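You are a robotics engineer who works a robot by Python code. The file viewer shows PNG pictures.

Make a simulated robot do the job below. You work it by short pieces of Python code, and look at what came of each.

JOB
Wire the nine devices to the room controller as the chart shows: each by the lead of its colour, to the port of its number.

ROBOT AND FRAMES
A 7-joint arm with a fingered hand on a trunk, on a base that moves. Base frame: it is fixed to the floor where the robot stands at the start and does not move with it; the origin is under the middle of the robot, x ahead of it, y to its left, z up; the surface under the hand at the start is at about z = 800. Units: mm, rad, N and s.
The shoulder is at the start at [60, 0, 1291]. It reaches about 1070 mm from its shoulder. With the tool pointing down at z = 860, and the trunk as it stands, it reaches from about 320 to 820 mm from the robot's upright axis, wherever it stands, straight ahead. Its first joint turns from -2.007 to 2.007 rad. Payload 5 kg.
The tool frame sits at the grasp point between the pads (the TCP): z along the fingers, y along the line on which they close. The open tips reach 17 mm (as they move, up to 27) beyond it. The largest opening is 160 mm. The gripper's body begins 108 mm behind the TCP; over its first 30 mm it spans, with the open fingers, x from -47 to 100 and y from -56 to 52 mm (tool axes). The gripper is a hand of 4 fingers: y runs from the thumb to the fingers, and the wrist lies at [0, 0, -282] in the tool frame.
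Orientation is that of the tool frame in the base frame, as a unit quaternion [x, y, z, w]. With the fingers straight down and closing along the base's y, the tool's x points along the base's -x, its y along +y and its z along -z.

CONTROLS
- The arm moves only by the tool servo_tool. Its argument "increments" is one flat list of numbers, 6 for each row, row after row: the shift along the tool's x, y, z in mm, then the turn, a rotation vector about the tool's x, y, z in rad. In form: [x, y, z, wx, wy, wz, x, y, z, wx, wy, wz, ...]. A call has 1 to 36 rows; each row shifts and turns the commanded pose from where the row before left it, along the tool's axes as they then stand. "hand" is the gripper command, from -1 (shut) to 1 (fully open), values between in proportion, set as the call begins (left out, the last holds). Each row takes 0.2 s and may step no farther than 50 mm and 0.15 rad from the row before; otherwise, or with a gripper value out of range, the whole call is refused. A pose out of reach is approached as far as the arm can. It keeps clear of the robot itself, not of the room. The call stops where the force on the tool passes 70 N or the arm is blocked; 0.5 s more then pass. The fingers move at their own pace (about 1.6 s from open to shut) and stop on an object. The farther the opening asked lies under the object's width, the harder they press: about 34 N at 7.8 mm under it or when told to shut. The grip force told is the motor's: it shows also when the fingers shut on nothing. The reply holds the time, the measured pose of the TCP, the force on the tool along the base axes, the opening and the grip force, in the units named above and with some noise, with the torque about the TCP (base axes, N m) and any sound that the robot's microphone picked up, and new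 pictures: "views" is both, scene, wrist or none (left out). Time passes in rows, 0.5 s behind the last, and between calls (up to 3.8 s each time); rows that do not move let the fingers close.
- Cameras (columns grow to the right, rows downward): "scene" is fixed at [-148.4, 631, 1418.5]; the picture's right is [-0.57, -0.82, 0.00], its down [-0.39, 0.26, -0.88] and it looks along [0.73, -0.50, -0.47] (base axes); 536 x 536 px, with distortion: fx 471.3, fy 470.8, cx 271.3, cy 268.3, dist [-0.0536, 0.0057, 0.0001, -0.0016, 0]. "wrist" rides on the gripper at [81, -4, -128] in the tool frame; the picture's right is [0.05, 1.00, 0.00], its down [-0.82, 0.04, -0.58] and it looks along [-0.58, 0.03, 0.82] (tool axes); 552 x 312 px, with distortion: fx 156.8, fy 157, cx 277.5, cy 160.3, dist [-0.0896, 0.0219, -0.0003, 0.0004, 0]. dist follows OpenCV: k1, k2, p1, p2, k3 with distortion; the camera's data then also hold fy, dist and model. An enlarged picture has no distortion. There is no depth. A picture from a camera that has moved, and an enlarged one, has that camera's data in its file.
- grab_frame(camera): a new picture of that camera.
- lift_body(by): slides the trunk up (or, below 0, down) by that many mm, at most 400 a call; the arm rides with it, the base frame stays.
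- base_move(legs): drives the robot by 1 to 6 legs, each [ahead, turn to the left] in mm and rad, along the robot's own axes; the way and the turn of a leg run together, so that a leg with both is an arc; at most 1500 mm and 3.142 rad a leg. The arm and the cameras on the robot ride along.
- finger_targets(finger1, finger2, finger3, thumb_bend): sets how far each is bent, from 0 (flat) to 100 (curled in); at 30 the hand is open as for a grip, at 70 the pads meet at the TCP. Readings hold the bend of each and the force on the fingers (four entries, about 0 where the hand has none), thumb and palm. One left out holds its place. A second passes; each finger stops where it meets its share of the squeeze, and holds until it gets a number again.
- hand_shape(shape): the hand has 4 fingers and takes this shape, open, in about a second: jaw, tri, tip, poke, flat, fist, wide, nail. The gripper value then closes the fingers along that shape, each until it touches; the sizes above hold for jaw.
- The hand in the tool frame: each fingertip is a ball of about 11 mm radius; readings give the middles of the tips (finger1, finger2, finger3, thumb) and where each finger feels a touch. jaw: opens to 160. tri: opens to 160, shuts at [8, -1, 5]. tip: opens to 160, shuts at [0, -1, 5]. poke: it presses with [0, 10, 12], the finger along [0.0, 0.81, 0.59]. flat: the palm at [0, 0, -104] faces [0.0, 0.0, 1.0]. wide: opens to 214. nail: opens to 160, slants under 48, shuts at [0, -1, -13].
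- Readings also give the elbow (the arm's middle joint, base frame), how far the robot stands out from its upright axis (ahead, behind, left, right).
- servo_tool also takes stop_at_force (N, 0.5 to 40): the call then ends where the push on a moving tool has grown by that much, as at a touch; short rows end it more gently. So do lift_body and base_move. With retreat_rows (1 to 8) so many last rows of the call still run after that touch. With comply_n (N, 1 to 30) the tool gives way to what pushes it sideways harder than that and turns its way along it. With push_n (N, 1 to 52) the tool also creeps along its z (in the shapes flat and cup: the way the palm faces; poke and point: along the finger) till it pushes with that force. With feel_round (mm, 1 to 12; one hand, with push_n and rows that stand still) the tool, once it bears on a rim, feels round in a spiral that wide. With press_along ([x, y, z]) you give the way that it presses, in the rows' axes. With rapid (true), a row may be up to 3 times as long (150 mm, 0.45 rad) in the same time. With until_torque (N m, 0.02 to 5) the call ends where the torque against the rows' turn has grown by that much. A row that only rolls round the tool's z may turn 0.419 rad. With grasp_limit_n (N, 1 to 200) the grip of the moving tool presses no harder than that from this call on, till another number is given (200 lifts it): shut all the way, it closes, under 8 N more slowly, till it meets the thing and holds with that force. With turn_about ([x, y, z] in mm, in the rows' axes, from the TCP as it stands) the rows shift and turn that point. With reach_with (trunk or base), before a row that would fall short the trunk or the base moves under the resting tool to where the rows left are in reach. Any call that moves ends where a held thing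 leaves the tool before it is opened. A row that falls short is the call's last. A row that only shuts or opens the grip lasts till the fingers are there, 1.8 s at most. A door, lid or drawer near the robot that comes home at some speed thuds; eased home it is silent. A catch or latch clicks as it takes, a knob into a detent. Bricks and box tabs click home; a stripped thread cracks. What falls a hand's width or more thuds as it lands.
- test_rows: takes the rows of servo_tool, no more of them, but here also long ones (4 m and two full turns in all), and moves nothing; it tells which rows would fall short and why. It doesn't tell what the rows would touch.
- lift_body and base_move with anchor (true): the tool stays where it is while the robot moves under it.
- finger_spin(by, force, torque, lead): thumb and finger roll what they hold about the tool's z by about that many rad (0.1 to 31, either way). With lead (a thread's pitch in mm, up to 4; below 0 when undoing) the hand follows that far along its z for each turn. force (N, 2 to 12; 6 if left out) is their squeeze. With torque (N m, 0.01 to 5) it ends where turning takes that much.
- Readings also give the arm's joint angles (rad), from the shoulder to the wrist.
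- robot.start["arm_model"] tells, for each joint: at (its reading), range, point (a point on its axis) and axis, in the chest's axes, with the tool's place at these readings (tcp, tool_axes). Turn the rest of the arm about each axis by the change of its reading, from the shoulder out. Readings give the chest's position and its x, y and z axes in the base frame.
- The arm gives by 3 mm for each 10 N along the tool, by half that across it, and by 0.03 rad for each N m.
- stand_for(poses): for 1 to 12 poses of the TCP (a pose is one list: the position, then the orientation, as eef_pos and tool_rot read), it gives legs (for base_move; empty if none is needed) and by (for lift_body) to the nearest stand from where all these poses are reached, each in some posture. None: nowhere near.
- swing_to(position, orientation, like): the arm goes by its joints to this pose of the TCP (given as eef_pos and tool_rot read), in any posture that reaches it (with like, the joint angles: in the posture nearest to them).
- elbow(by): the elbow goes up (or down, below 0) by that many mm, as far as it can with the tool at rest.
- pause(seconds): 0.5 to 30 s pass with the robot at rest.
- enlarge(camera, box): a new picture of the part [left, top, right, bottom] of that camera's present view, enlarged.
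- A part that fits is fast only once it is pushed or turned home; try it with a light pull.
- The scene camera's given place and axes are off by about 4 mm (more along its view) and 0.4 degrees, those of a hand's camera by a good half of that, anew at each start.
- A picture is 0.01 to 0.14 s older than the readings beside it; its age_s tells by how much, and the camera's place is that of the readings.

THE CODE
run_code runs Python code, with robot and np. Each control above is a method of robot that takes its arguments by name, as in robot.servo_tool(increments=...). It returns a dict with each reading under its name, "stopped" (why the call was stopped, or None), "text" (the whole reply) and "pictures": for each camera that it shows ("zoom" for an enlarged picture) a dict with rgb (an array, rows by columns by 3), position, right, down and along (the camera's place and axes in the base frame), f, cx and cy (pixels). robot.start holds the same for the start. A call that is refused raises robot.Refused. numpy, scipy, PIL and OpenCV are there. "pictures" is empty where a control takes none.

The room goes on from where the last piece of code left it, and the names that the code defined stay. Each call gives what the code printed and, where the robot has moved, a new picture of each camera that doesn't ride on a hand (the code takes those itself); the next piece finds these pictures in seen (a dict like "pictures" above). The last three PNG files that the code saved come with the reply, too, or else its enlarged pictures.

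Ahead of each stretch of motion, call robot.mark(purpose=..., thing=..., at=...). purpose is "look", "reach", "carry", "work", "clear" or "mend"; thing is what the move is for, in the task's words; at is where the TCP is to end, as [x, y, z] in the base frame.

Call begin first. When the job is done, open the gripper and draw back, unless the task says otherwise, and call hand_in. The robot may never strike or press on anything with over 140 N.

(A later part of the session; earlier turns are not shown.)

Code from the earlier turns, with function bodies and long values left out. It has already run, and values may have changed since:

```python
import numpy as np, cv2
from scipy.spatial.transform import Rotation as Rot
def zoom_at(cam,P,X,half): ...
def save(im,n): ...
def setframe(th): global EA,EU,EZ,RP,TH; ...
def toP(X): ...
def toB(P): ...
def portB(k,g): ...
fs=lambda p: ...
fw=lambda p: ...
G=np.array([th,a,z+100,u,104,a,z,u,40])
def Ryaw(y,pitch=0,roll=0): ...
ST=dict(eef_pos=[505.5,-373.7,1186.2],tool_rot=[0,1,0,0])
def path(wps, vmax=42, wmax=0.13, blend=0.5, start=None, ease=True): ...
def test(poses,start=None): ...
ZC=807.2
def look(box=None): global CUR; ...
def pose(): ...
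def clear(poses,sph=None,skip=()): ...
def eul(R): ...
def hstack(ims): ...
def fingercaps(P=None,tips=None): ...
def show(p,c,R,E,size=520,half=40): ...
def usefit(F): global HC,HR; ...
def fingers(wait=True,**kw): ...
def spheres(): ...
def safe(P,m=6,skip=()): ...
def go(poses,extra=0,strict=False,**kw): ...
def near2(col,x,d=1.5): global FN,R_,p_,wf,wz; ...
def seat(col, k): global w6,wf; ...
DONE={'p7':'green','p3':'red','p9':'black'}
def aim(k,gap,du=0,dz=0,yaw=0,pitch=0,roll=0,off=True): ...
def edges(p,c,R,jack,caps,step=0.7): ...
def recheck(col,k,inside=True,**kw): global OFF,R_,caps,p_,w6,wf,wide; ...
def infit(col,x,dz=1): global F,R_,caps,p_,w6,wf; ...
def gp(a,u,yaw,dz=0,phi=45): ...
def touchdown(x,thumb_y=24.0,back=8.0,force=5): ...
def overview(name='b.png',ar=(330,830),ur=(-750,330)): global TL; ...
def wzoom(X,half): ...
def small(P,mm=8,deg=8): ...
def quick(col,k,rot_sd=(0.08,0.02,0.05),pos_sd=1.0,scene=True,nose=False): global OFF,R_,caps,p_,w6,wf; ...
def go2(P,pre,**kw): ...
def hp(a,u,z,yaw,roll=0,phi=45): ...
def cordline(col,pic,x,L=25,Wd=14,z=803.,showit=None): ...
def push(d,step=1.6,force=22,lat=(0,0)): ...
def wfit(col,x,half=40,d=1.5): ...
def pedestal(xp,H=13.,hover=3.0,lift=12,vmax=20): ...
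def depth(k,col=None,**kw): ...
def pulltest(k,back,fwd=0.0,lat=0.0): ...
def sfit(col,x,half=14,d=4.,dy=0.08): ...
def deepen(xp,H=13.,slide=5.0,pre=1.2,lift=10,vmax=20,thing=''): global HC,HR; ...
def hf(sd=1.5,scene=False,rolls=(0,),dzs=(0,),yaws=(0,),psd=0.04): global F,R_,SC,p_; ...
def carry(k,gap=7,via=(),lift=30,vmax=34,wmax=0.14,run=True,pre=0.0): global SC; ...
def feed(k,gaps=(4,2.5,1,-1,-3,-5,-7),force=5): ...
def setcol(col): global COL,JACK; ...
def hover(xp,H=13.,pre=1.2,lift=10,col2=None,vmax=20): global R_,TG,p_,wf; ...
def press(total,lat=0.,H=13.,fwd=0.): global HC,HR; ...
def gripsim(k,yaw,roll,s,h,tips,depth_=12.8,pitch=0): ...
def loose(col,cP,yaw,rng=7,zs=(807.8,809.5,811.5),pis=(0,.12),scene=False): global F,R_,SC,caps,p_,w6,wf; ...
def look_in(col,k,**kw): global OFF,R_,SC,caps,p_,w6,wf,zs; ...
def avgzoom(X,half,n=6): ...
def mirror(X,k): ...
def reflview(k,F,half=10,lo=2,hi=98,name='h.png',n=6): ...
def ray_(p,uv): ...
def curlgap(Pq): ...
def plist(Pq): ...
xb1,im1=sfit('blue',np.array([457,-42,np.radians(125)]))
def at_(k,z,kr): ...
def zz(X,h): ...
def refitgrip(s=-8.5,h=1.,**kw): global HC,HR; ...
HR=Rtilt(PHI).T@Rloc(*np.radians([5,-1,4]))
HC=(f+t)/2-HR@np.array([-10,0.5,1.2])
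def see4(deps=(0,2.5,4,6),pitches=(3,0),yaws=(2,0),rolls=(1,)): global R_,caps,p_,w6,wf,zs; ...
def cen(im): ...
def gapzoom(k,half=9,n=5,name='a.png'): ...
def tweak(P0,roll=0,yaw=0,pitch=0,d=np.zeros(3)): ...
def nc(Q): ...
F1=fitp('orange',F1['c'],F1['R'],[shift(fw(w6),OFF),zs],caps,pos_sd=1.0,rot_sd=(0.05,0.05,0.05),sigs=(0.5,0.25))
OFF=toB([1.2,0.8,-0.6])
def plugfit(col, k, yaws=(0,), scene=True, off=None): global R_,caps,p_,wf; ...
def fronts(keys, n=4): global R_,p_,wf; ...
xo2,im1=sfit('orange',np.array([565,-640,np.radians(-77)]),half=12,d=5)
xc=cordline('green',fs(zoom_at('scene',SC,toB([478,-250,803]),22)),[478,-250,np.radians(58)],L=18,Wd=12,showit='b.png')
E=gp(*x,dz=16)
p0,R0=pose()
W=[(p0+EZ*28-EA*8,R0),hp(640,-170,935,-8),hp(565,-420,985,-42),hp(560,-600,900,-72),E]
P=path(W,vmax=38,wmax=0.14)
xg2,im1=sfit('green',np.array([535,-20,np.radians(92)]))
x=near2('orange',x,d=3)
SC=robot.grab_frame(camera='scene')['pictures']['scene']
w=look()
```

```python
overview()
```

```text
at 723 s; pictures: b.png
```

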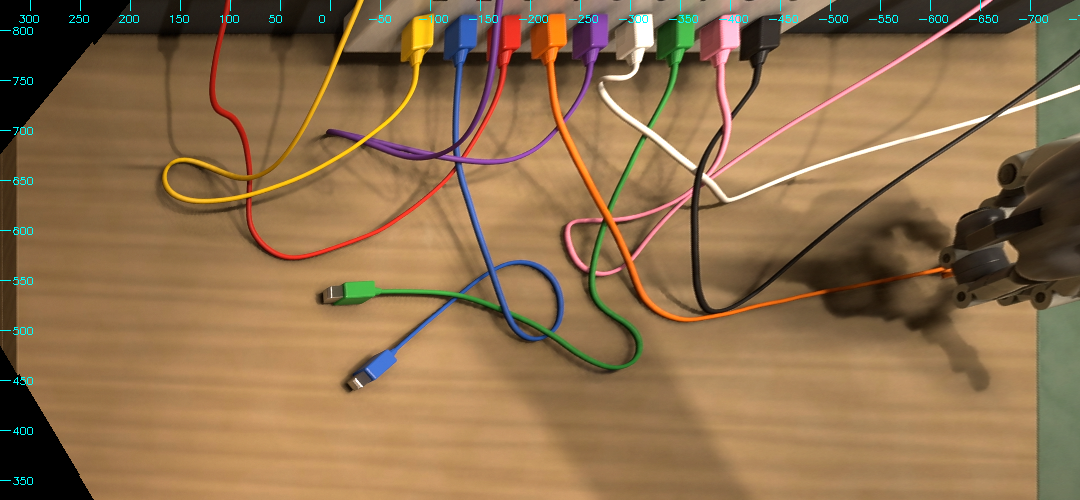

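```python
robot.mark(purpose='reach',thing='orange plug',at=[float(v) for v in gp(*x)[0]])
r=touchdown(x,thumb_y=26.5,back=8,force=4)
print(r['stopped'],{k:r[k] for k in r if 'touch' in k or 'finger' in k})
```

```text
t 724.9 stop stopped in row 6: the force on the tool changed by as much as was asked; the commanded pose now lies on the row's line, as far along as the tool got P [ 558.75 -615.67  817.7 ] F [-0.53 -0.42  1.  ] w 142.3 g 1.1 bend [0.0, 64.0, 100.0, 63.0] ff [0.0, 0.1, 0.0, 0.1, 1.3, 0.1]
  tips [[30.3, 125.4, -15.7], [0.3, 23.6, 5.9], [-30.3, -25.3, -53.3], [-0.5, -26.3, 3.9]] q [-1.03, 1.278, -0.45, 1.777, 2.466, -0.529, 1.166] elb [ 371.33 -318.42 1367.  ] ch [211.7, -455.2, 1290.9]
   {'touch': [None, None, None, [-8.1, -29.7, 18.9]], "joints allow a turn about the tool's z of": [2.094, -4.712], 'stops so far': '1, the hardest at 76 N', 'stopped in row 6': "the force on the tool changed by as much as was asked; the commanded pose now lies on the row's line, as far along as the tool got"}
stopped in row 6: the force on the tool changed by as much as was asked; the commanded pose now lies on the row's line, as far along as the tool got {'finger forces': [0.0, 0.1, 0.0, 0.1, 1.3, 0.1], 'fingertips': [[30.3, 125.4, -15.7], [0.3, 23.6, 5.9], [-30.3, -25.3, -53.3], [-0.5, -26.3, 3.9]], 'touch': [None, None, None, [-8.1, -29.7, 18.9]]}
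at 725 s; pictures: scene
```

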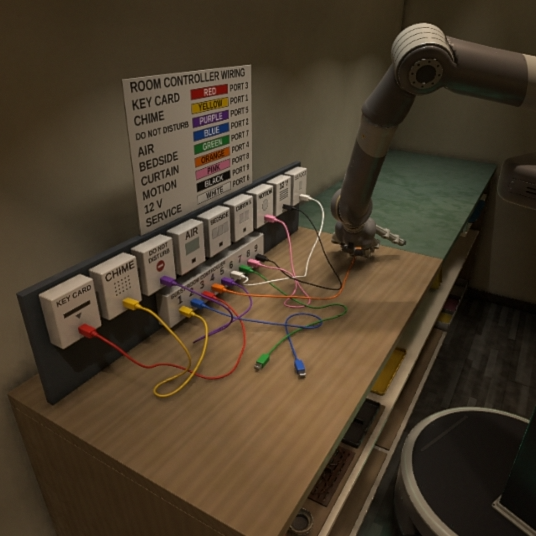

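```python
fingers(finger2=69.5,thumb_bend=69.5,wait=False); F=infit('orange',x)
```

```text
t 726.2 stop None P [ 559.11 -615.68  820.51] F [-0.53  1.69  5.2 ] w 133.9 g 12.0 bend [0.0, 67.0, 100.0, 70.0] ff [0.0, 9.4, 0.0, 0.0, 13.7, 0.0]
  tips [[30.3, 125.4, -15.7], [0.1, 15.2, 6.9], [-30.3, -25.3, -53.3], [0.4, -17.4, 7.1]] q [-1.031, 1.276, -0.45, 1.778, 2.468, -0.536, 1.166] elb [ 371.98 -315.41 1371.9 ] ch [211.9, -454.6, 1290.8]
   {'mean force': [0.31, 1.04, 3.96], 'touch': [None, [-0.1, 7.1, 8.1], None, [-3.3, -12.4, 12.4]], 'stops so far': '1, the hardest at 76 N'}
plug [ 562.03 -628.3   808.49] ypr [-79.87   1.6   -0.62] [140] [0.96]
tips in plug frame: finger [ -7.83 -15.81   6.85] thumb [-8.22 16.78  7.24]
at 726 s; pictures: scene, a.png
```

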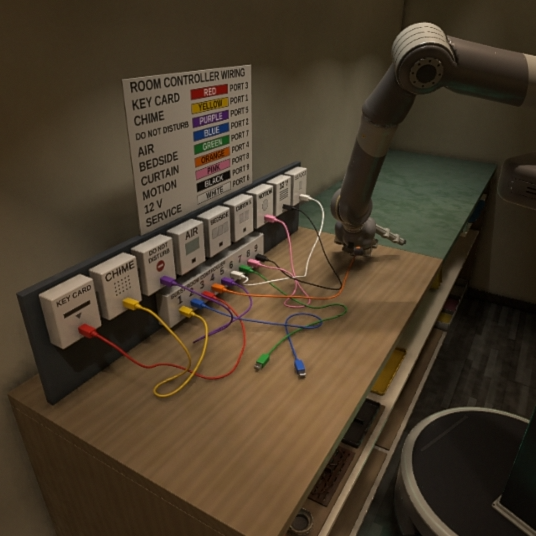

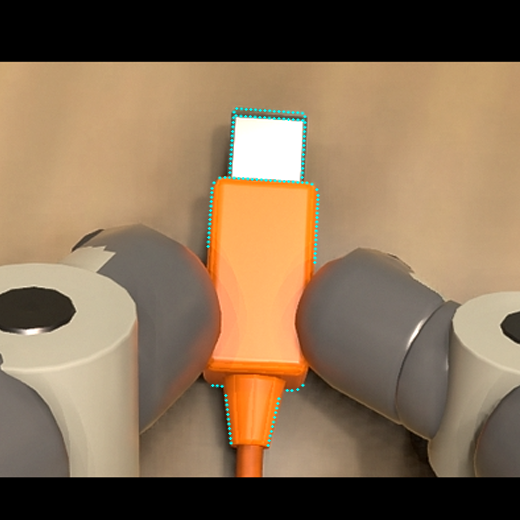

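```python
SC=robot.grab_frame(camera='scene')['pictures']['scene']
xg2,im=sfit('green',xg2,d=2.); save(im,'a.png')
p0,R0=pose(); y0=eul(R0@HR)[0]; print(y0)
f,t=np.array(ST['fingertips'][1]),np.array(ST['fingertips'][3]); m=((f+t)/2-HC)@HR; pt=HC+HR[:,0]*m[0]
def at_(a,u,z,yaw):
    R1=Rot.from_rotvec([0,0,np.radians(yaw-y0)]).as_matrix()@R0
    return toB([a,u,z])-R1@pt,R1
yg=np.degrees(xg2[2]); TG=at_(xg2[0],xg2[1],ZC+13,yg)
W=[(p0+EZ*22,R0),at_(505,-560,ZC+30,-52),at_(462,-420,ZC+32,-3),at_(435,-260,ZC+32,48),at_(480,-110,ZC+32,82),at_(xg2[0]-2,xg2[1]-8,ZC+28,yg),(TG[0]+EZ*7,TG[1])]
P=safe(path(W,vmax=26,wmax=0.11)); test(P); print(len(P))
```

```text
green [534.14 -17.88   1.63] 93.2 [169] [0.96]
-79.87458384286013
{'table': (13.7, 'thtip', 0)}
33 every row is in reach
fingertips at the last pose, as now bent (base frame): [[604.0, 280.0, 872.0], [510.0, 222.0, 834.0], [506.0, 146.0, 855.0], [481.0, 205.0, 835.0]]
33
at 726 s; pictures: scene, a.png
```

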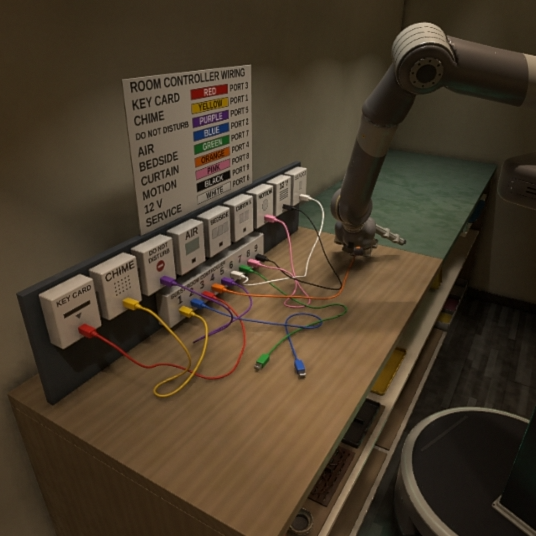

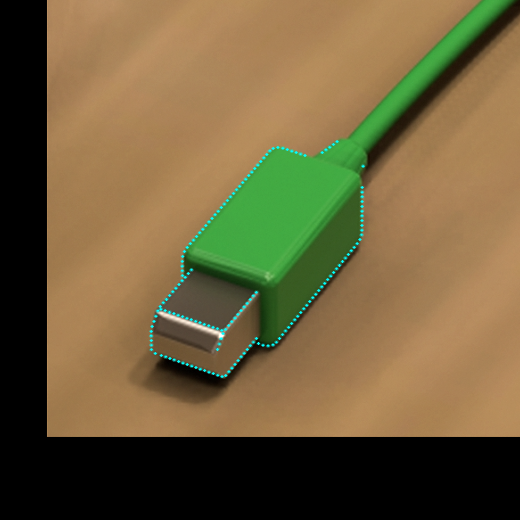

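```python
robot.mark(purpose='carry',thing='orange plug',at=[float(v) for v in P[-1][0]])
r=go2(P,EZ*1.2); p_,R_=pose(); print('err',(p_-TG[0])@(TG[1]@HR))
wf=look(); w=fw(wzoom(p_+R_@HC-R_@HR[:,0]*8,60)); c=toB([xg2[0],xg2[1],ZC]); R=Ryaw(xg2[2])
save(show(w,c,R,edges(w,c,R,False,[]),half=45),'a.png'); save(wf['rgb'],'w.png')
```

```text
t 734.8 stop None P [540.82 -22.58 839.43] F [ 0.61  0.6  -0.5 ] w 135.5 g 8.9 bend [0.0, 68.0, 100.0, 69.0] ff [0.0, 9.0, 0.0, 0.0, 8.4, 0.0]
  tips [[30.3, 125.4, -15.7], [0.1, 14.0, 7.7], [-30.3, -25.3, -53.3], [-0.4, -19.7, 6.9]] q [-1.075, 1.264, -0.169, 1.44, -1.218, -0.935, 2.48] elb [ 356.41 -292.83 1372.8 ] ch [212.0, -456.0, 1293.0]
   {'touch': [None, [-0.1, 5.9, 9.5], None, [-1.7, -9.6, 9.1]], "joints allow a turn about the tool's z of": [0.524, -6.109], 'stops so far': '1, the hardest at 76 N'}
err [-0.33 -5.83  6.76]
at 735 s; pictures: scene, a.png, w.png
```

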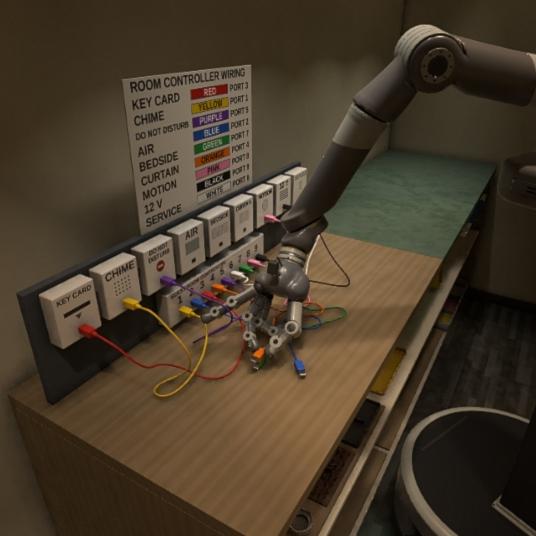

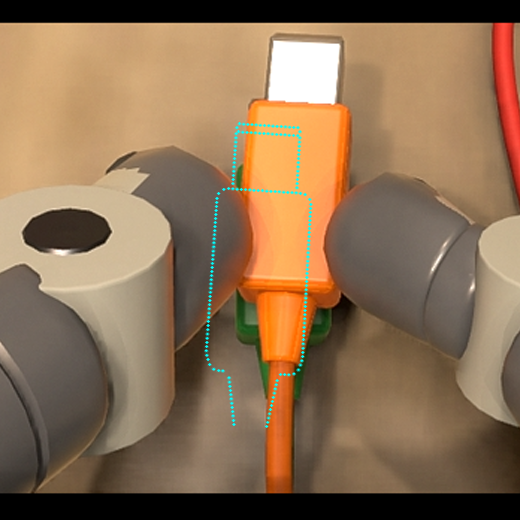

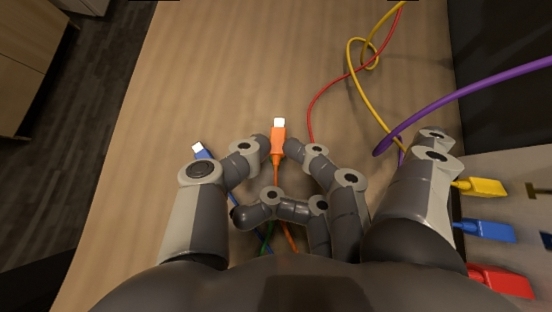

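```python
SC=robot.grab_frame(camera='scene')['pictures']['scene']
xs,im=sfit('green',xg2,d=3.,half=24); save(im,'b.png')
hf(); 
wf=look(); wide=wzoom(portB('p2',G),140)
print(OFF,toP(OFF))
```

```text
green [536.42 -13.42   1.7 ] 97.2 [170] [0.53]
plug [538.58  -9.14 826.87] ypr [91.31  3.22 -5.18] off [0. 0. 0.] [141] [0.91]
tips in plug frame: finger [ -7.63 -16.18   5.37] thumb [-10.26  17.29   8.45]
rel to hand [-2.91  3.58 -5.17]
[ 0.74  1.23 -0.6 ] [ 1.2  0.8 -0.6]
at 735 s; pictures: b.png, a.png
```

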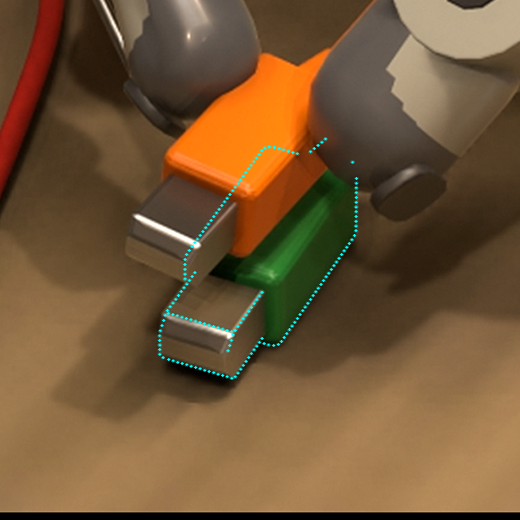

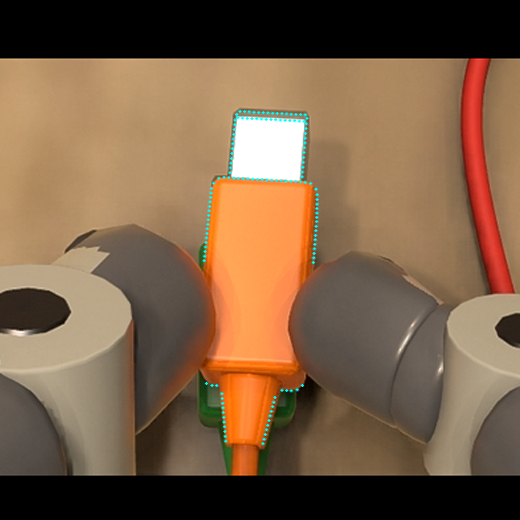

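```python
xg2=xs
robot.mark(purpose='work',thing='orange plug',at=[float(v) for v in pose()[0]-EZ*12])
r=press(12.0,lat=1.5,fwd=2.0); hf()
```

```text
t 735.9 stop None P [539.6  -21.51 833.25] F [-0.11 -1.17  9.  ] w 135.6 g 10.3 bend [0.0, 68.0, 100.0, 69.0] ff [0.1, 10.7, 0.0, 0.1, 10.8, 0.1]
  tips [[30.3, 125.4, -15.7], [0.1, 14.0, 7.7], [-30.3, -25.3, -53.3], [-0.4, -19.7, 6.9]] q [-1.072, 1.283, -0.164, 1.422, -1.211, -0.932, 2.471] elb [ 358.59 -298.06 1364.4 ] ch [212.0, -455.5, 1294.2]
   {'touch': [None, [-0.4, 5.8, 8.7], None, [-0.4, -9.7, 7.0]], "joints allow a turn about the tool's z of": [0.524, -6.109], 'stops so far': '1, the hardest at 76 N'}
pads [ -7.25 -15.62   6.96] [-9.89 17.99  7.07]
plug [536.82  -8.   821.3 ] ypr [91.96  3.12  0.39] off [0. 0. 0.] [141] [0.98]
tips in plug frame: finger [ -7.85 -16.07   6.35] thumb [-10.04  17.57   6.11]
rel to hand [-2.15  3.64  0.53]
at 736 s; pictures: scene, a.png
```

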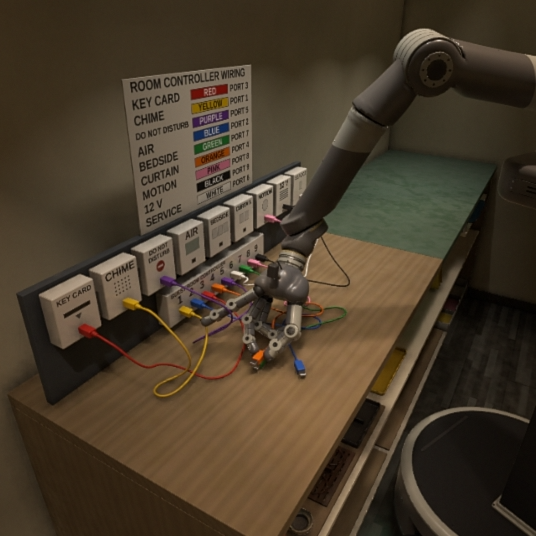

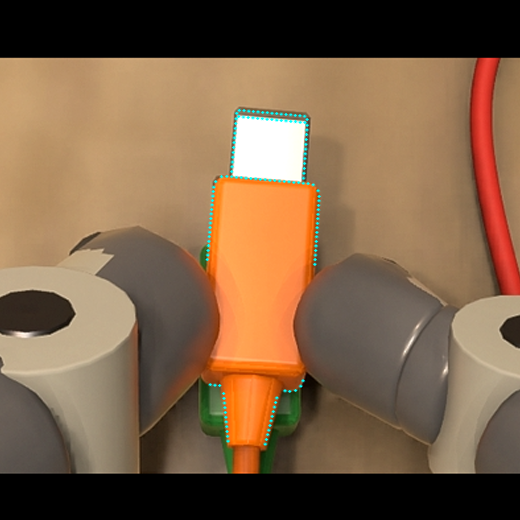

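```python
r=fingers(finger2=67.5,thumb_bend=68.2,wait=False)
look(); p_,R_=pose(); c=p_+R_@HC; print(toP(c)); c[2]=821.0; HC=(c-p_)@R_; hf()
```

```text
t 737.2 stop None P [539.56 -20.76 828.68] F [ 0.15 -0.62  0.2 ] w 133.3 g 3.2 bend [0.0, 66.0, 100.0, 68.0] ff [0.0, 3.4, 0.1, 0.0, 3.5, 0.0]
  tips [[30.3, 125.4, -15.7], [-0.3, 19.9, 8.0], [-30.3, -25.3, -53.3], [0.2, -18.4, 3.6]] q [-1.073, 1.288, -0.164, 1.421, -1.21, -0.927, 2.468] elb [ 356.56 -296.99 1361.6 ] ch [211.9, -455.6, 1292.7]
   {'mean force': [0.0, -0.01, 1.56], 'touch': [None, [-0.8, 9.9, 4.9], None, [1.2, -6.9, 7.0]], 'stops so far': '1, the hardest at 76 N'}
[536.88  -7.32 816.71]
plug [539.3  -11.34 821.85] ypr [108.95   2.86   4.18] off [0. 0. 0.] [148] [0.86]
tips in plug frame: finger [ -8.92 -17.83   1.91] thumb [-1.94 20.08  2.85]
rel to hand [14.9   3.22  4.43]
at 737 s; pictures: scene, a.png
```

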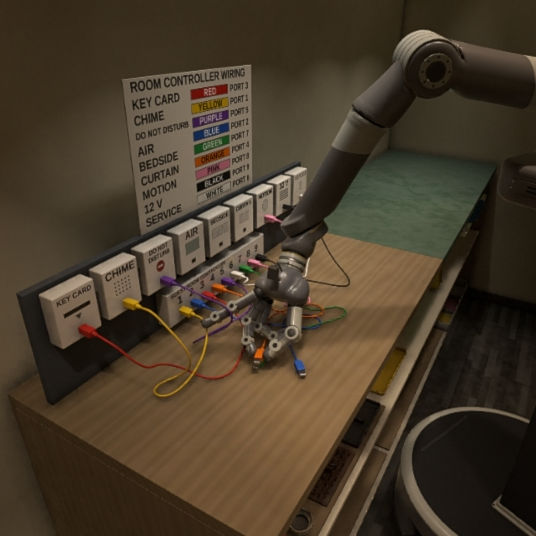

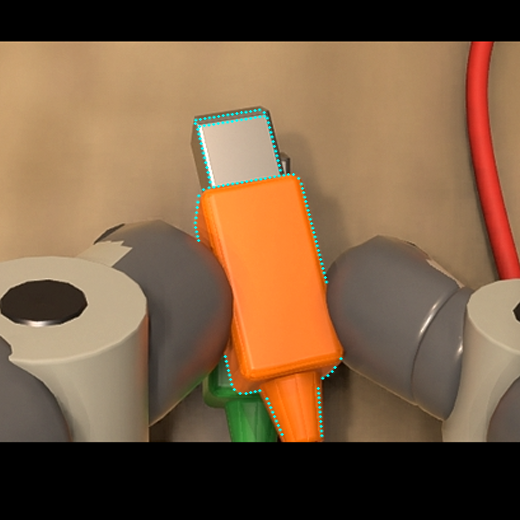

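```python
r=fingers(finger2=73,thumb_bend=70.5,wait=False)
hf(yaws=(-.25,-.12,0,.08),rolls=(-.1,0,.1))
```

```text
t 738.4 stop None P [539.51 -20.81 828.27] F [0.36 0.05 0.5 ] w 126.4 g 14.9 bend [0.0, 63.0, 100.0, 70.0] ff [0.0, 14.9, 0.0, 0.0, 15.0, 0.0]
  tips [[30.3, 125.4, -15.7], [-0.2, 21.9, 8.6], [-30.3, -25.3, -53.3], [-0.1, -11.2, 4.3]] q [-1.073, 1.288, -0.164, 1.422, -1.21, -0.927, 2.468] elb [ 358.68 -294.34 1361.8 ] ch [211.9, -455.6, 1292.7]
   {'mean force': [-0.19, 0.11, 0.62], 'touch': [None, [-0.8, 14.4, 6.5], None, [1.4, -2.3, 7.3]], 'stops so far': '1, the hardest at 76 N'}
plug [543.66 -12.03 822.75] ypr [108.95  -0.32   5.51] off [0. 0. 0.] [141] [0.84]
tips in plug frame: finger [ -6.81 -15.92   0.96] thumb [-1.18 16.98  0.79]
rel to hand [14.89  0.02  5.73]
at 738 s; pictures: scene, a.png
```

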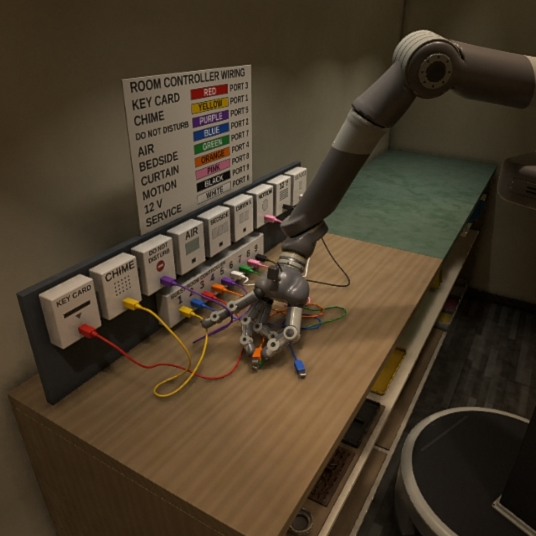

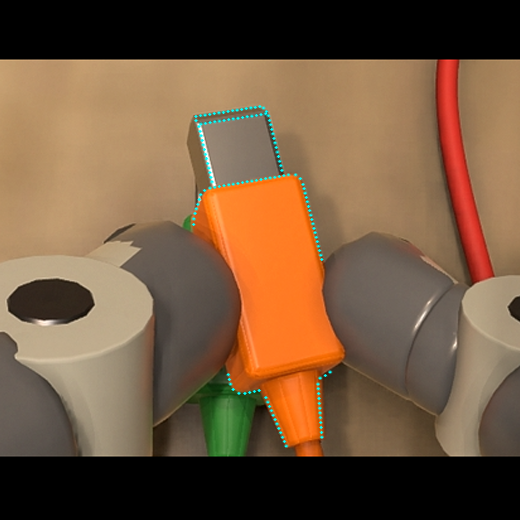

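```python
A=aim('CURT',-13); caps_=fingercaps(A)
for (a,b,r_),n in zip(caps_,['ftip','flink','fmid','fdip','ttip','tlink','tmid','tdip']): print(n,toP(a).round(1),toP(b).round(1),r_,round(762.9-max(toP(a)[0],toP(b)[0])-r_,1))
print(clear([A],spheres()))
P=carry('CURT',gap=8,via=[(545,-110,905,0.3),(590,-250,945,0.75)],lift=40,run=False)
print(len(P)); print([toP(p[0]).round() for p in P[::3]])
```

```text
ftip [ 740.1 -318.4  947.2] [ 740.1 -318.5  947.2] 11.8 11.0
flink [ 740.1 -318.4  947.2] [ 723.5 -330.2  961.2] 10.8 12.0
fmid [ 723.5 -330.2  961.2] [ 691.5 -333.3  991.2] 11 28.4
fdip [ 718.7 -329.4  956.1] [ 728.2 -331.   966.2] 13 21.7
ttip [ 745.8 -285.5  947. ] [ 745.7 -285.6  947. ] 13.8 3.3
tlink [ 745.8 -285.5  947. ] [ 737.8 -264.6  957.7] 12.8 4.3
tmid [ 737.8 -264.6  957.7] [ 718.  -225.8  982.5] 13 12.1
tdip [ 731.7 -263.6  951.2] [ 744.  -265.6  964.2] 15.5 3.4
{'board': (33.2, 'thtip', 0), 'ctrl': (38.0, 'thtip', 0), 'dev': (3.2, 'thtip', 0)}
{'board': (33.2, 'thtip', 0), 'wall': (142.2, 'thtip', 0), 'table': (132.0, 'thtip', 0), 'ctrl': (38.0, 'thtip', 0), 'dev': (3.2, 'thtip', 0), 'chart': (64.1, 'thdip', 0)}
{'table': (25.7, 'f2tip', 0), 'dev': (24.2, 'thtip', 16)}
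17 every row is in reach
fingertips at the last pose, as now bent (base frame): [[808.0, -79.0, 997.0], [787.0, 18.0, 948.0], [714.0, 55.0, 964.0], [777.0, 51.0, 948.0]]
{}
17
[array([540., -21., 845.]), array([543., -77., 891.]), array([ 557., -147.,  915.]), array([ 578., -213.,  935.]), array([ 626., -276.,  946.]), array([ 709., -295.,  951.])]
at 738 s; pictures: scene
```

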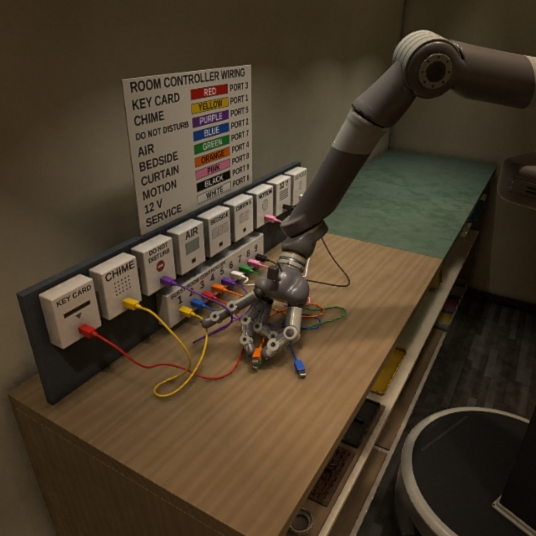

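```python
r=carry('CURT',gap=8,via=[(541,-65,872,0.12),(552,-150,915,0.42),(590,-255,945,0.78)],lift=16,vmax=32)
recheck('orange','CURT',inside=False,scene=True)
```

```text
{'table': (22.6, 'f2tip', 0), 'dev': (24.2, 'thtip', 17)}
18 every row is in reach
fingertips at the last pose, as now bent (base frame): [[808.0, -79.0, 997.0], [787.0, 18.0, 948.0], [714.0, 55.0, 964.0], [778.0, 51.0, 948.0]]
{}
t 742.5 stop None P [ 717.37 -294.66  951.67] F [ 0.67  0.02 -0.8 ] w 123.3 g 15.3 bend [0.0, 62.0, 100.0, 73.0] ff [0.0, 15.3, 0.0, 0.0, 15.2, 0.0]
  tips [[30.3, 125.4, -15.7], [-0.3, 24.3, 10.4], [-30.3, -25.3, -53.3], [-0.5, -8.1, 1.6]] q [-1.656, 1.311, -0.949, 1.679, 0.859, 0.166, 1.871] elb [ 203.97 -175.73 1371.3 ] ch [211.3, -453.0, 1290.6]
   {'touch': [None, [0.7, 17.1, 8.0], None, [0.0, 1.8, 4.5]], "joints allow a turn about the tool's z of": [1.571, -6.283], 'stops so far': '1, the hardest at 76 N'}
holes [('BED', np.float64(1.0)), ('CURT', np.float64(1.05))] off [ 0.53 -0.77  0.08] res [ 0.    0.01 -0.   -0.02]
predicted [-10.28  -0.79   1.19] [ 0.47  0.1  -0.27]
ypr [-1.81 -1.16  3.56] [142, 46] [0.72, 0.89] tip [-10.46  -5.05   1.38]
tips in plug frame: finger [ -5.45 -15.68   1.49] thumb [-4.55 17.88  1.99]
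at 743 s; pictures: scene, a.png
```

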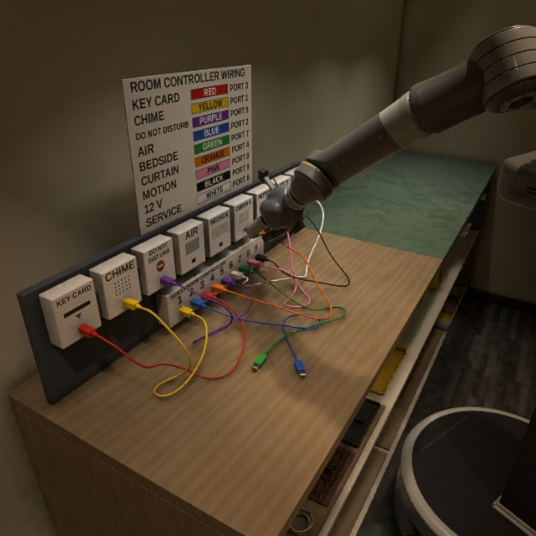

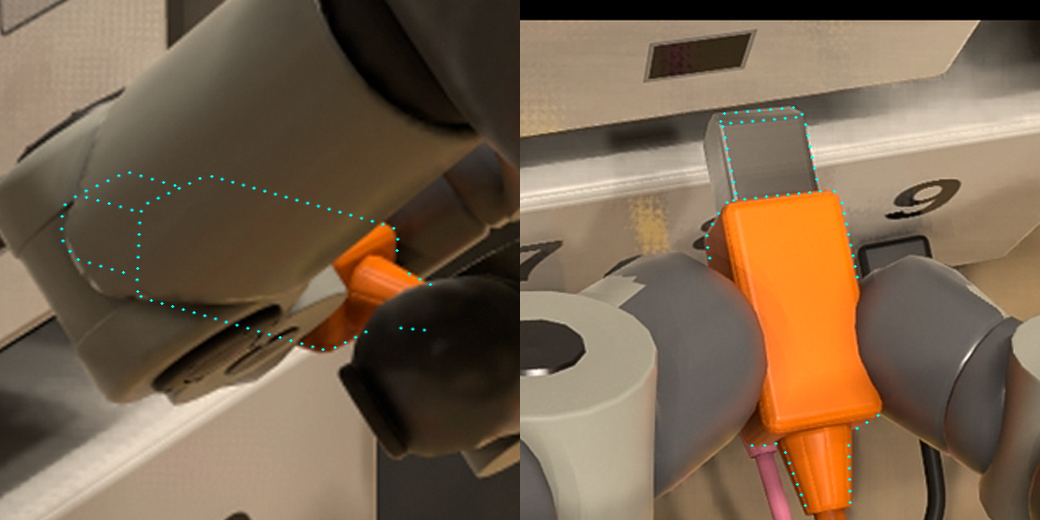

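```python
usefit(F1); d=quick('orange','CURT',scene=False,rot_sd=(0.08,0.03,0.1)); usefit(F1)
robot.mark(purpose='work',thing='orange plug into CURTAIN',at=[float(v) for v in aim('CURT',-13)[0]])
r=go(small([aim('CURT',g) for g in (6,3,2)],mm=9))
d=quick('orange','CURT',scene=False); print(d)
```

```text
hole edges 38.4 off [ 0.7  -0.63  0.13]
ypr [-1.53 -1.92  5.04] [143] [0.77] tip [-10.29  -4.74   1.64]
tips in plug frame: finger [ -5.52 -15.63   2.13] thumb [-4.42 17.93  1.75]
t 743.7 stop None P [ 727.36 -291.85  950.79] F [ 0.39 -1.29 -0.1 ] w 123.3 g 15.5 bend [0.0, 62.0, 100.0, 73.0] ff [0.0, 15.4, 0.1, 0.0, 15.4, 0.0]
  tips [[30.3, 125.4, -15.7], [-0.3, 24.3, 10.4], [-30.3, -25.3, -53.3], [-0.5, -8.1, 1.6]] q [-1.677, 1.395, -1.025, 1.604, 0.785, 0.291, 1.873] elb [ 201.02 -168.38 1341.3 ] ch [212.3, -454.5, 1293.1]
   {'touch': [None, [0.8, 18.9, 8.0], None, [0.2, 1.8, 5.2]], "joints allow a turn about the tool's z of": [1.571, -6.283], 'stops so far': '1, the hardest at 76 N'}
hole edges 24.7 off [-0.12  0.42 -0.57]
ypr [ 0.02  0.05 -2.68] [139] [0.66] tip [-1.23 -0.33 -0.26]
tips in plug frame: finger [ -5.4  -15.69   1.21] thumb [-4.25 17.84  2.71]
[-1.23 -0.33 -0.26]
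at 744 s; pictures: scene, a.png, h.png
```

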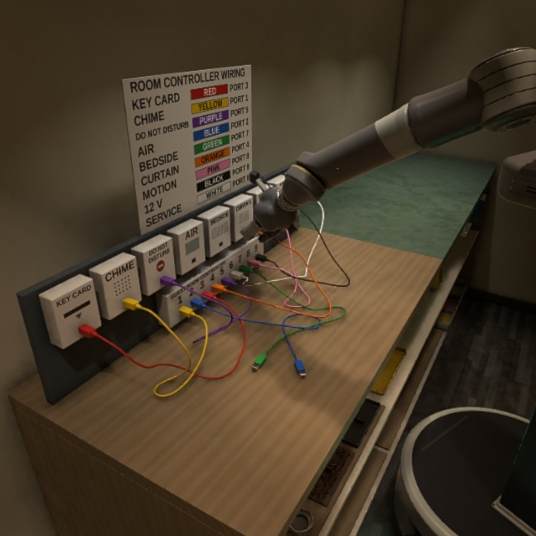

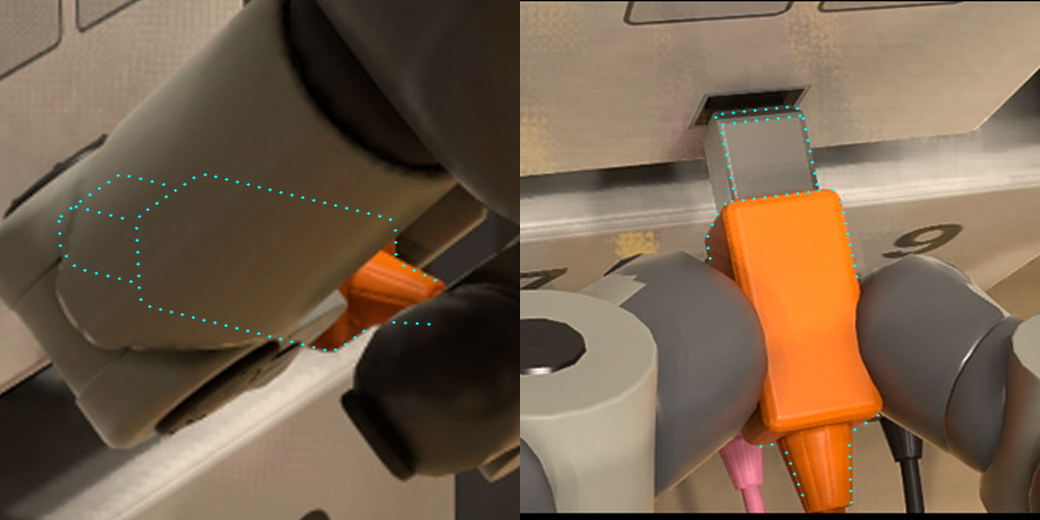

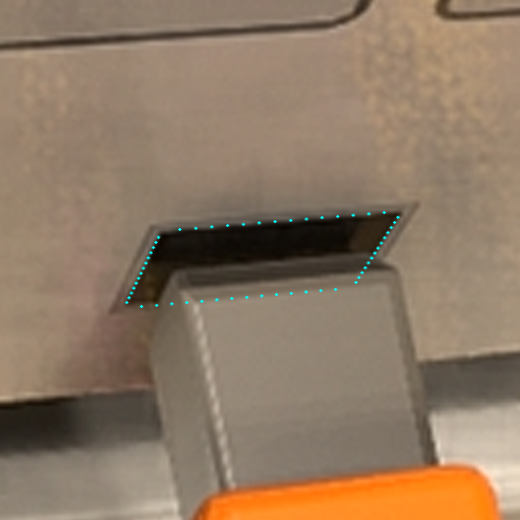

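```python
r=push(9,step=1.25,force=4,lat=(0.2,0.6)); d=depth('CURT',deps=(0,2.5,5,8)); print(d)
```

```text
t 745.9 stop None P [ 734.5  -293.54  950.85] F [-2.13 -0.54  1.5 ] w 120.4 g 14.8 bend [0.0, 62.0, 100.0, 74.0] ff [0.0, 15.6, 0.1, 0.1, 14.7, 0.0]
  tips [[30.3, 125.4, -15.7], [-0.3, 24.3, 9.1], [-30.3, -25.3, -53.3], [0.2, -5.3, 0.9]] q [-1.662, 1.403, -1.031, 1.578, 0.778, 0.307, 1.871] elb [ 206.95 -171.28 1335.2 ] ch [212.3, -454.4, 1293.1]
   {'touch': [None, [-0.5, 17.2, 7.9], None, [-0.1, 1.7, 2.5]], "joints allow a turn about the tool's z of": [1.571, -6.283], 'stops so far': '1, the hardest at 76 N'}
holes [('BED', np.float64(1.06))] off [1.32 0.97 0.74] res [-0. -0.]
ypr [-1.07  2.2  -1.43] tip [ 6.1  -0.98  0.42] [1.04] [92]
tips in plug frame: finger [ -4.66 -16.45   1.81] thumb [-3.83 14.23  3.1 ]
[ 6.1  -0.98  0.42]
at 747 s; pictures: scene, a.png
```

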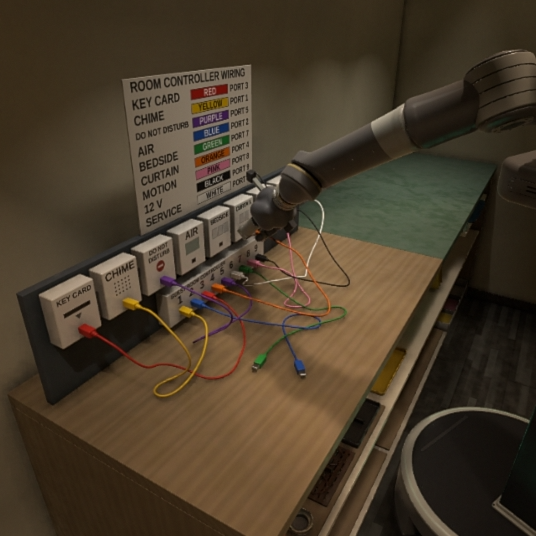

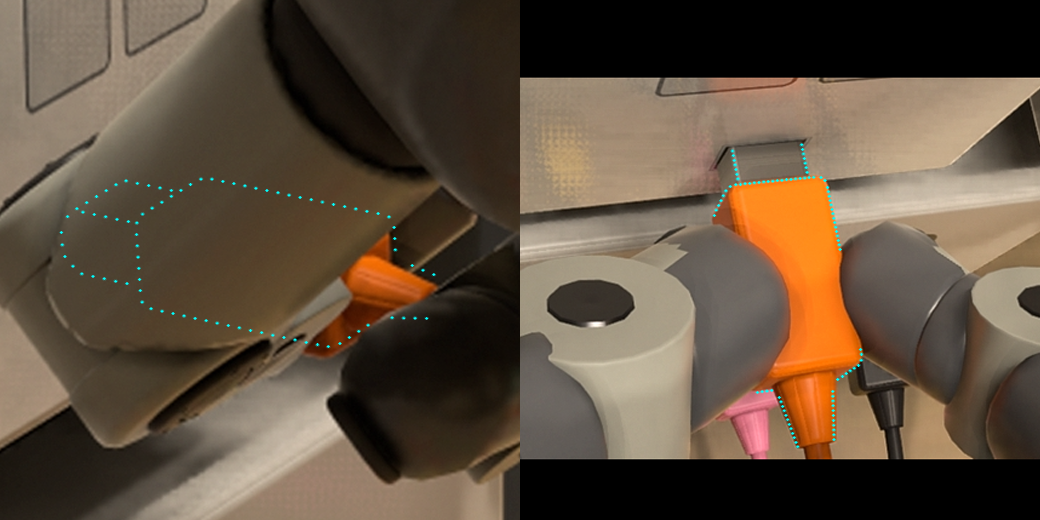

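```python
r=push(12,force=17,lat=(0.3,0)); print(r['text'][:0]); d=depth('CURT'); print(d)
for (a,b,r_),n in zip(fingercaps((pose()[0]+OFF,pose()[1])),['ftip','flink','fmid','fdip','ttip','tlink','tmid','tdip']): print(n,round(762.9-max(toP(a)[0],toP(b)[0])-r_,1),end='; ')
```

```text
t 753.6 stop None P [ 743.33 -291.25  950.49] F [-9.53  0.18 -0.2 ] w 118.6 g 15.2 bend [0.0, 62.0, 100.0, 75.0] ff [0.0, 15.4, 0.1, 0.0, 15.0, 0.0]
  tips [[30.3, 125.4, -15.7], [0.2, 25.0, 9.9], [-30.3, -25.3, -53.3], [-0.3, -2.5, -0.4]] q [-1.648, 1.426, -1.049, 1.536, 0.763, 0.347, 1.876] elb [ 212.46 -171.33 1329.2 ] ch [211.6, -453.5, 1293.8]
   {'touch': [None, [-0.3, 18.5, 7.0], None, [-0.5, 3.3, 1.2]], "joints allow a turn about the tool's z of": [1.396, -6.283], 'heard': 'snap', 'stops so far': '1, the hardest at 76 N'}

holes [('BED', np.float64(1.09))] off [ 0.63 -0.32  0.08] res [ 0. -0.]
ypr [0.67 0.11 0.55] tip [12.37 -0.55 -0.12] [1.06] [57]
tips in plug frame: finger [ -2.69 -15.78   3.32] thumb [-3.32 13.56  4.44]
[12.37 -0.55 -0.12]
ftip 6.1; flink 7.1; fmid 22.7; fdip 15.7; ttip 5.1; tlink 6.1; tmid 14.0; tdip 5.1;
at 754 s; pictures: scene, a.png
```

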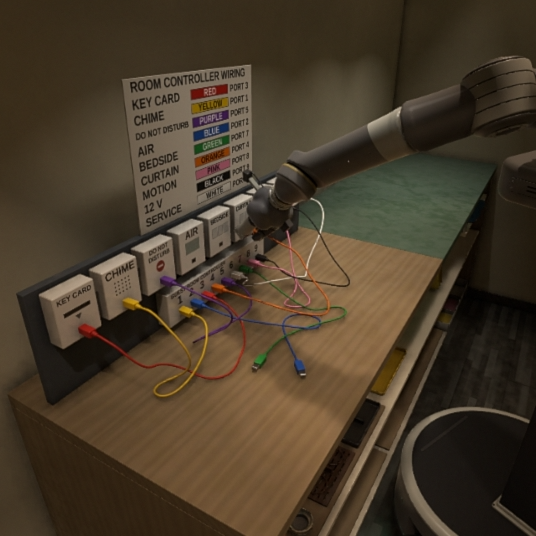

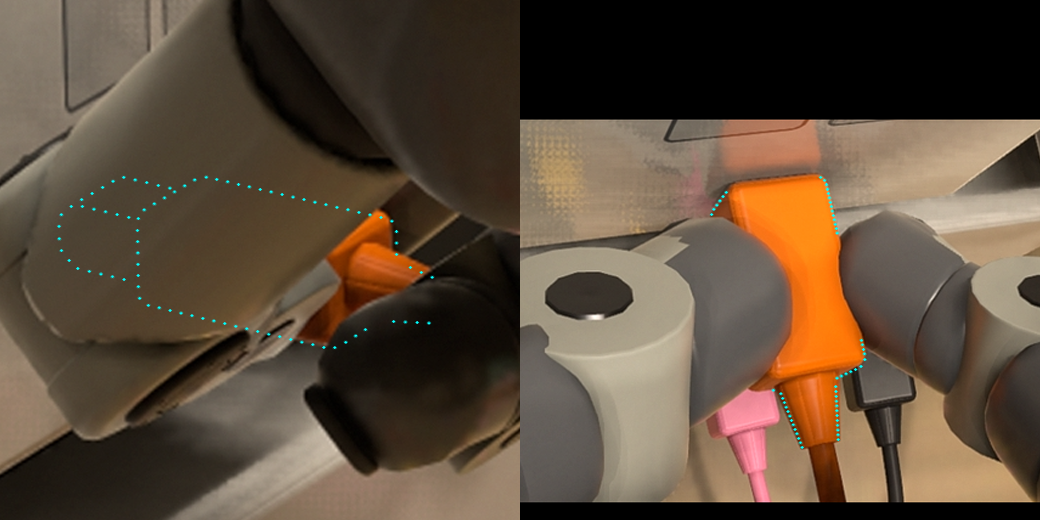

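```python
r,f,d=pulltest('CURT',6.8)
```

```text
t 754.7 stop None P [ 741.08 -292.09  950.47] F [ 1.95  0.63 -0.2 ] w 119.2 g 14.5 bend [0.0, 62.0, 100.0, 75.0] ff [0.0, 14.2, 0.1, 0.1, 14.6, 0.1]
  tips [[30.3, 125.4, -15.7], [0.2, 25.0, 9.9], [-30.3, -25.3, -53.3], [0.3, -4.4, 0.1]] q [-1.649, 1.417, -1.04, 1.552, 0.77, 0.325, 1.871] elb [ 209.36 -170.87 1331.5 ] ch [212.2, -454.6, 1293.3]
   {'mean force': [1.45, 1.0, -1.12], 'touch': [None, [0.3, 18.7, 6.4], None, [-0.8, 2.3, 1.8]], "joints allow a turn about the tool's z of": [1.571, -6.283], 'stops so far': '1, the hardest at 76 N'}
holes [('BED', np.float64(1.06))] off [ 1.96 -0.17  0.49] res [-0. -0.]
ypr [0.21 2.49 1.41] tip [12.63 -0.7  -0.2 ] [1.14] [55]
tips in plug frame: finger [ -3.66 -16.53   2.73] thumb [-3.63 14.46  3.09]
pull [ 1.74  0.29 -1.12] depth [12.63 -0.7  -0.2 ]
at 755 s; pictures: scene, a.png
```

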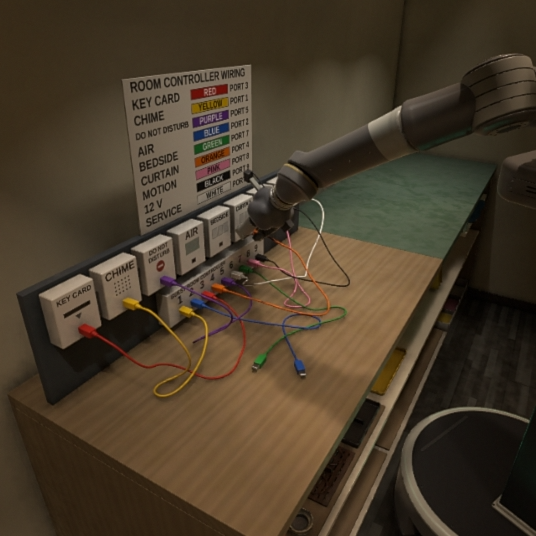

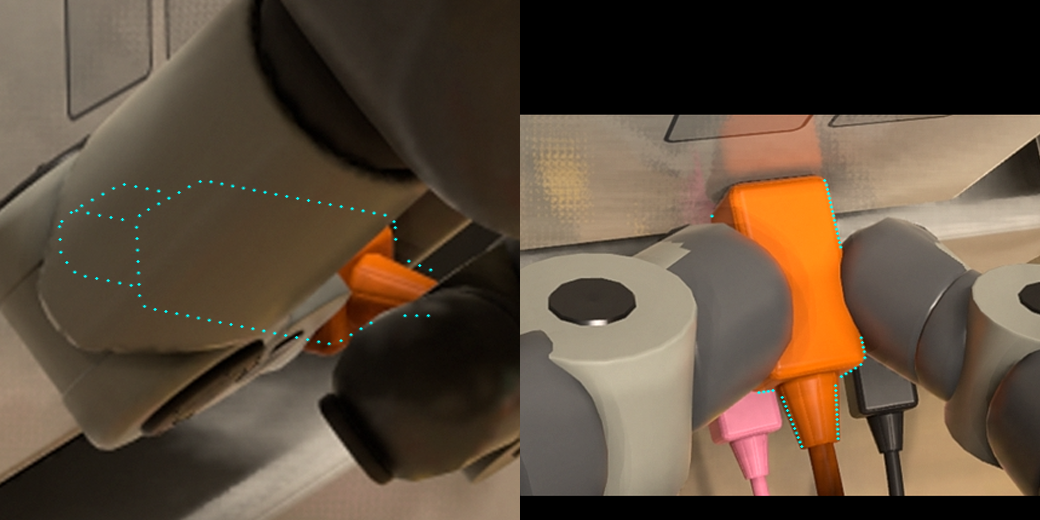

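```python
p0,R0=pose(); r=go([(p0-EA*1.3,R0)],extra=2); print(toP(np.array(r['mean force']))); d=depth('CURT',deps=(11,12.8),yaws=(0,)); print(d)
```

```text
t 755.4 stop None P [ 740.63 -292.38  950.6 ] F [ 4.43  0.01 -1.1 ] w 119.1 g 14.4 bend [0.0, 62.0, 100.0, 74.0] ff [0.0, 14.2, 0.2, 0.1, 14.7, 0.1]
  tips [[30.3, 125.4, -15.7], [0.2, 25.0, 9.9], [-30.3, -25.3, -53.3], [0.3, -4.4, 0.1]] q [-1.649, 1.414, -1.038, 1.555, 0.771, 0.319, 1.869] elb [ 209.56 -171.85 1335.2 ] ch [212.5, -454.3, 1293.3]
   {'mean force': [3.35, 2.98, -0.93], 'touch': [None, [-0.6, 17.1, 7.3], None, [0.3, 2.0, 2.4]], "joints allow a turn about the tool's z of": [1.571, -6.283], 'stops so far': '1, the hardest at 76 N'}
[ 4.3   1.27 -0.93]
holes [('BED', np.float64(1.06))] off [ 2.04 -0.29  0.47] res [-0. -0.]
ypr [0.16 3.03 1.7 ] tip [12.52 -0.94 -0.47] [1.14] [56]
tips in plug frame: finger [ -3.9  -16.7    2.91] thumb [-3.96 14.29  3.1 ]
[12.52 -0.94 -0.47]
at 755 s; pictures: scene, a.png
```

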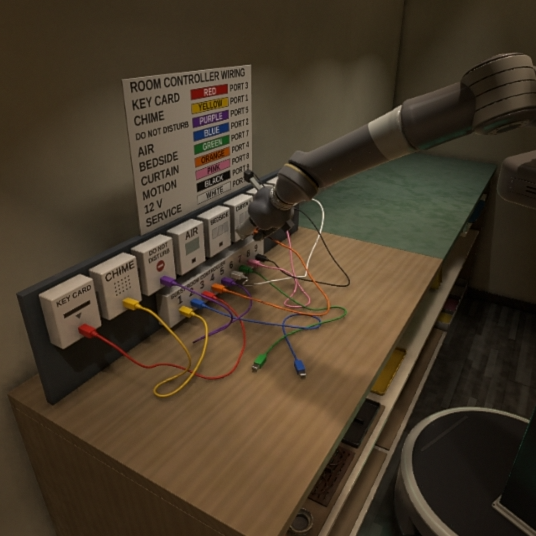

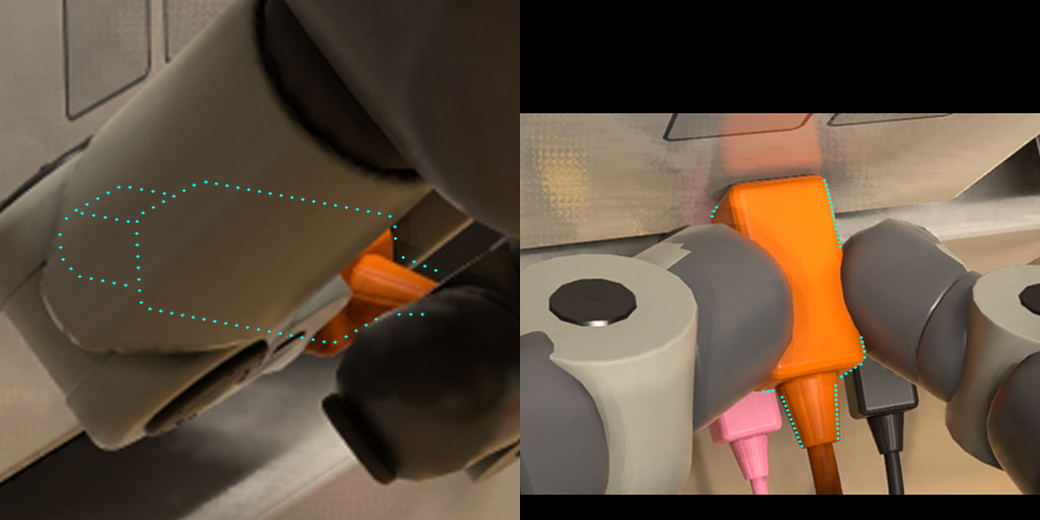

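```python
robot.mark(purpose='clear',thing='orange plug',at=[float(v) for v in pose()[0]])
r=fingers(finger2=60.5,thumb_bend=68.5,wait=False)
im=seat('orange','CURT'); save(im,'h.png'); DONE['CURT']='orange'
SC=robot.grab_frame(camera='scene')['pictures']['scene']
xg2,im1=sfit('green',xg2,d=3.); xb1,im2=sfit('blue',xb1,d=3.); save(hstack([im1,im2]),'a.png'); overview(ur=(-560,200))
```

```text
t 756.8 stop None P [ 740.11 -293.7   950.3 ] F [-0.02 -1.21 -0.3 ] w 130.0 g 0.1 bend [0.0, 60.0, 100.0, 68.0] ff [0.1, 0.0, 0.0, 0.1, 0.0, 0.0]
  tips [[30.3, 125.4, -15.7], [0.1, 30.3, 7.3], [-30.3, -25.3, -53.3], [-0.3, -15.1, 4.3]] q [-1.653, 1.414, -1.038, 1.559, 0.771, 0.321, 1.871] elb [ 208.87 -172.85 1335.7 ] ch [212.0, -455.0, 1293.3]
   {'mean force': [-0.63, 0.31, -0.14], 'stops so far': '1, the hardest at 76 N'}
seat: gap 0.2 roll 0.0 score 0.18 holes 1
green [537.91 -13.71   1.67] 95.4 [169] [0.93]
blue [460.11 -38.39   2.31] 132.3 [169] [0.88]
at 757 s; pictures: scene, h.png, a.png, b.png
```

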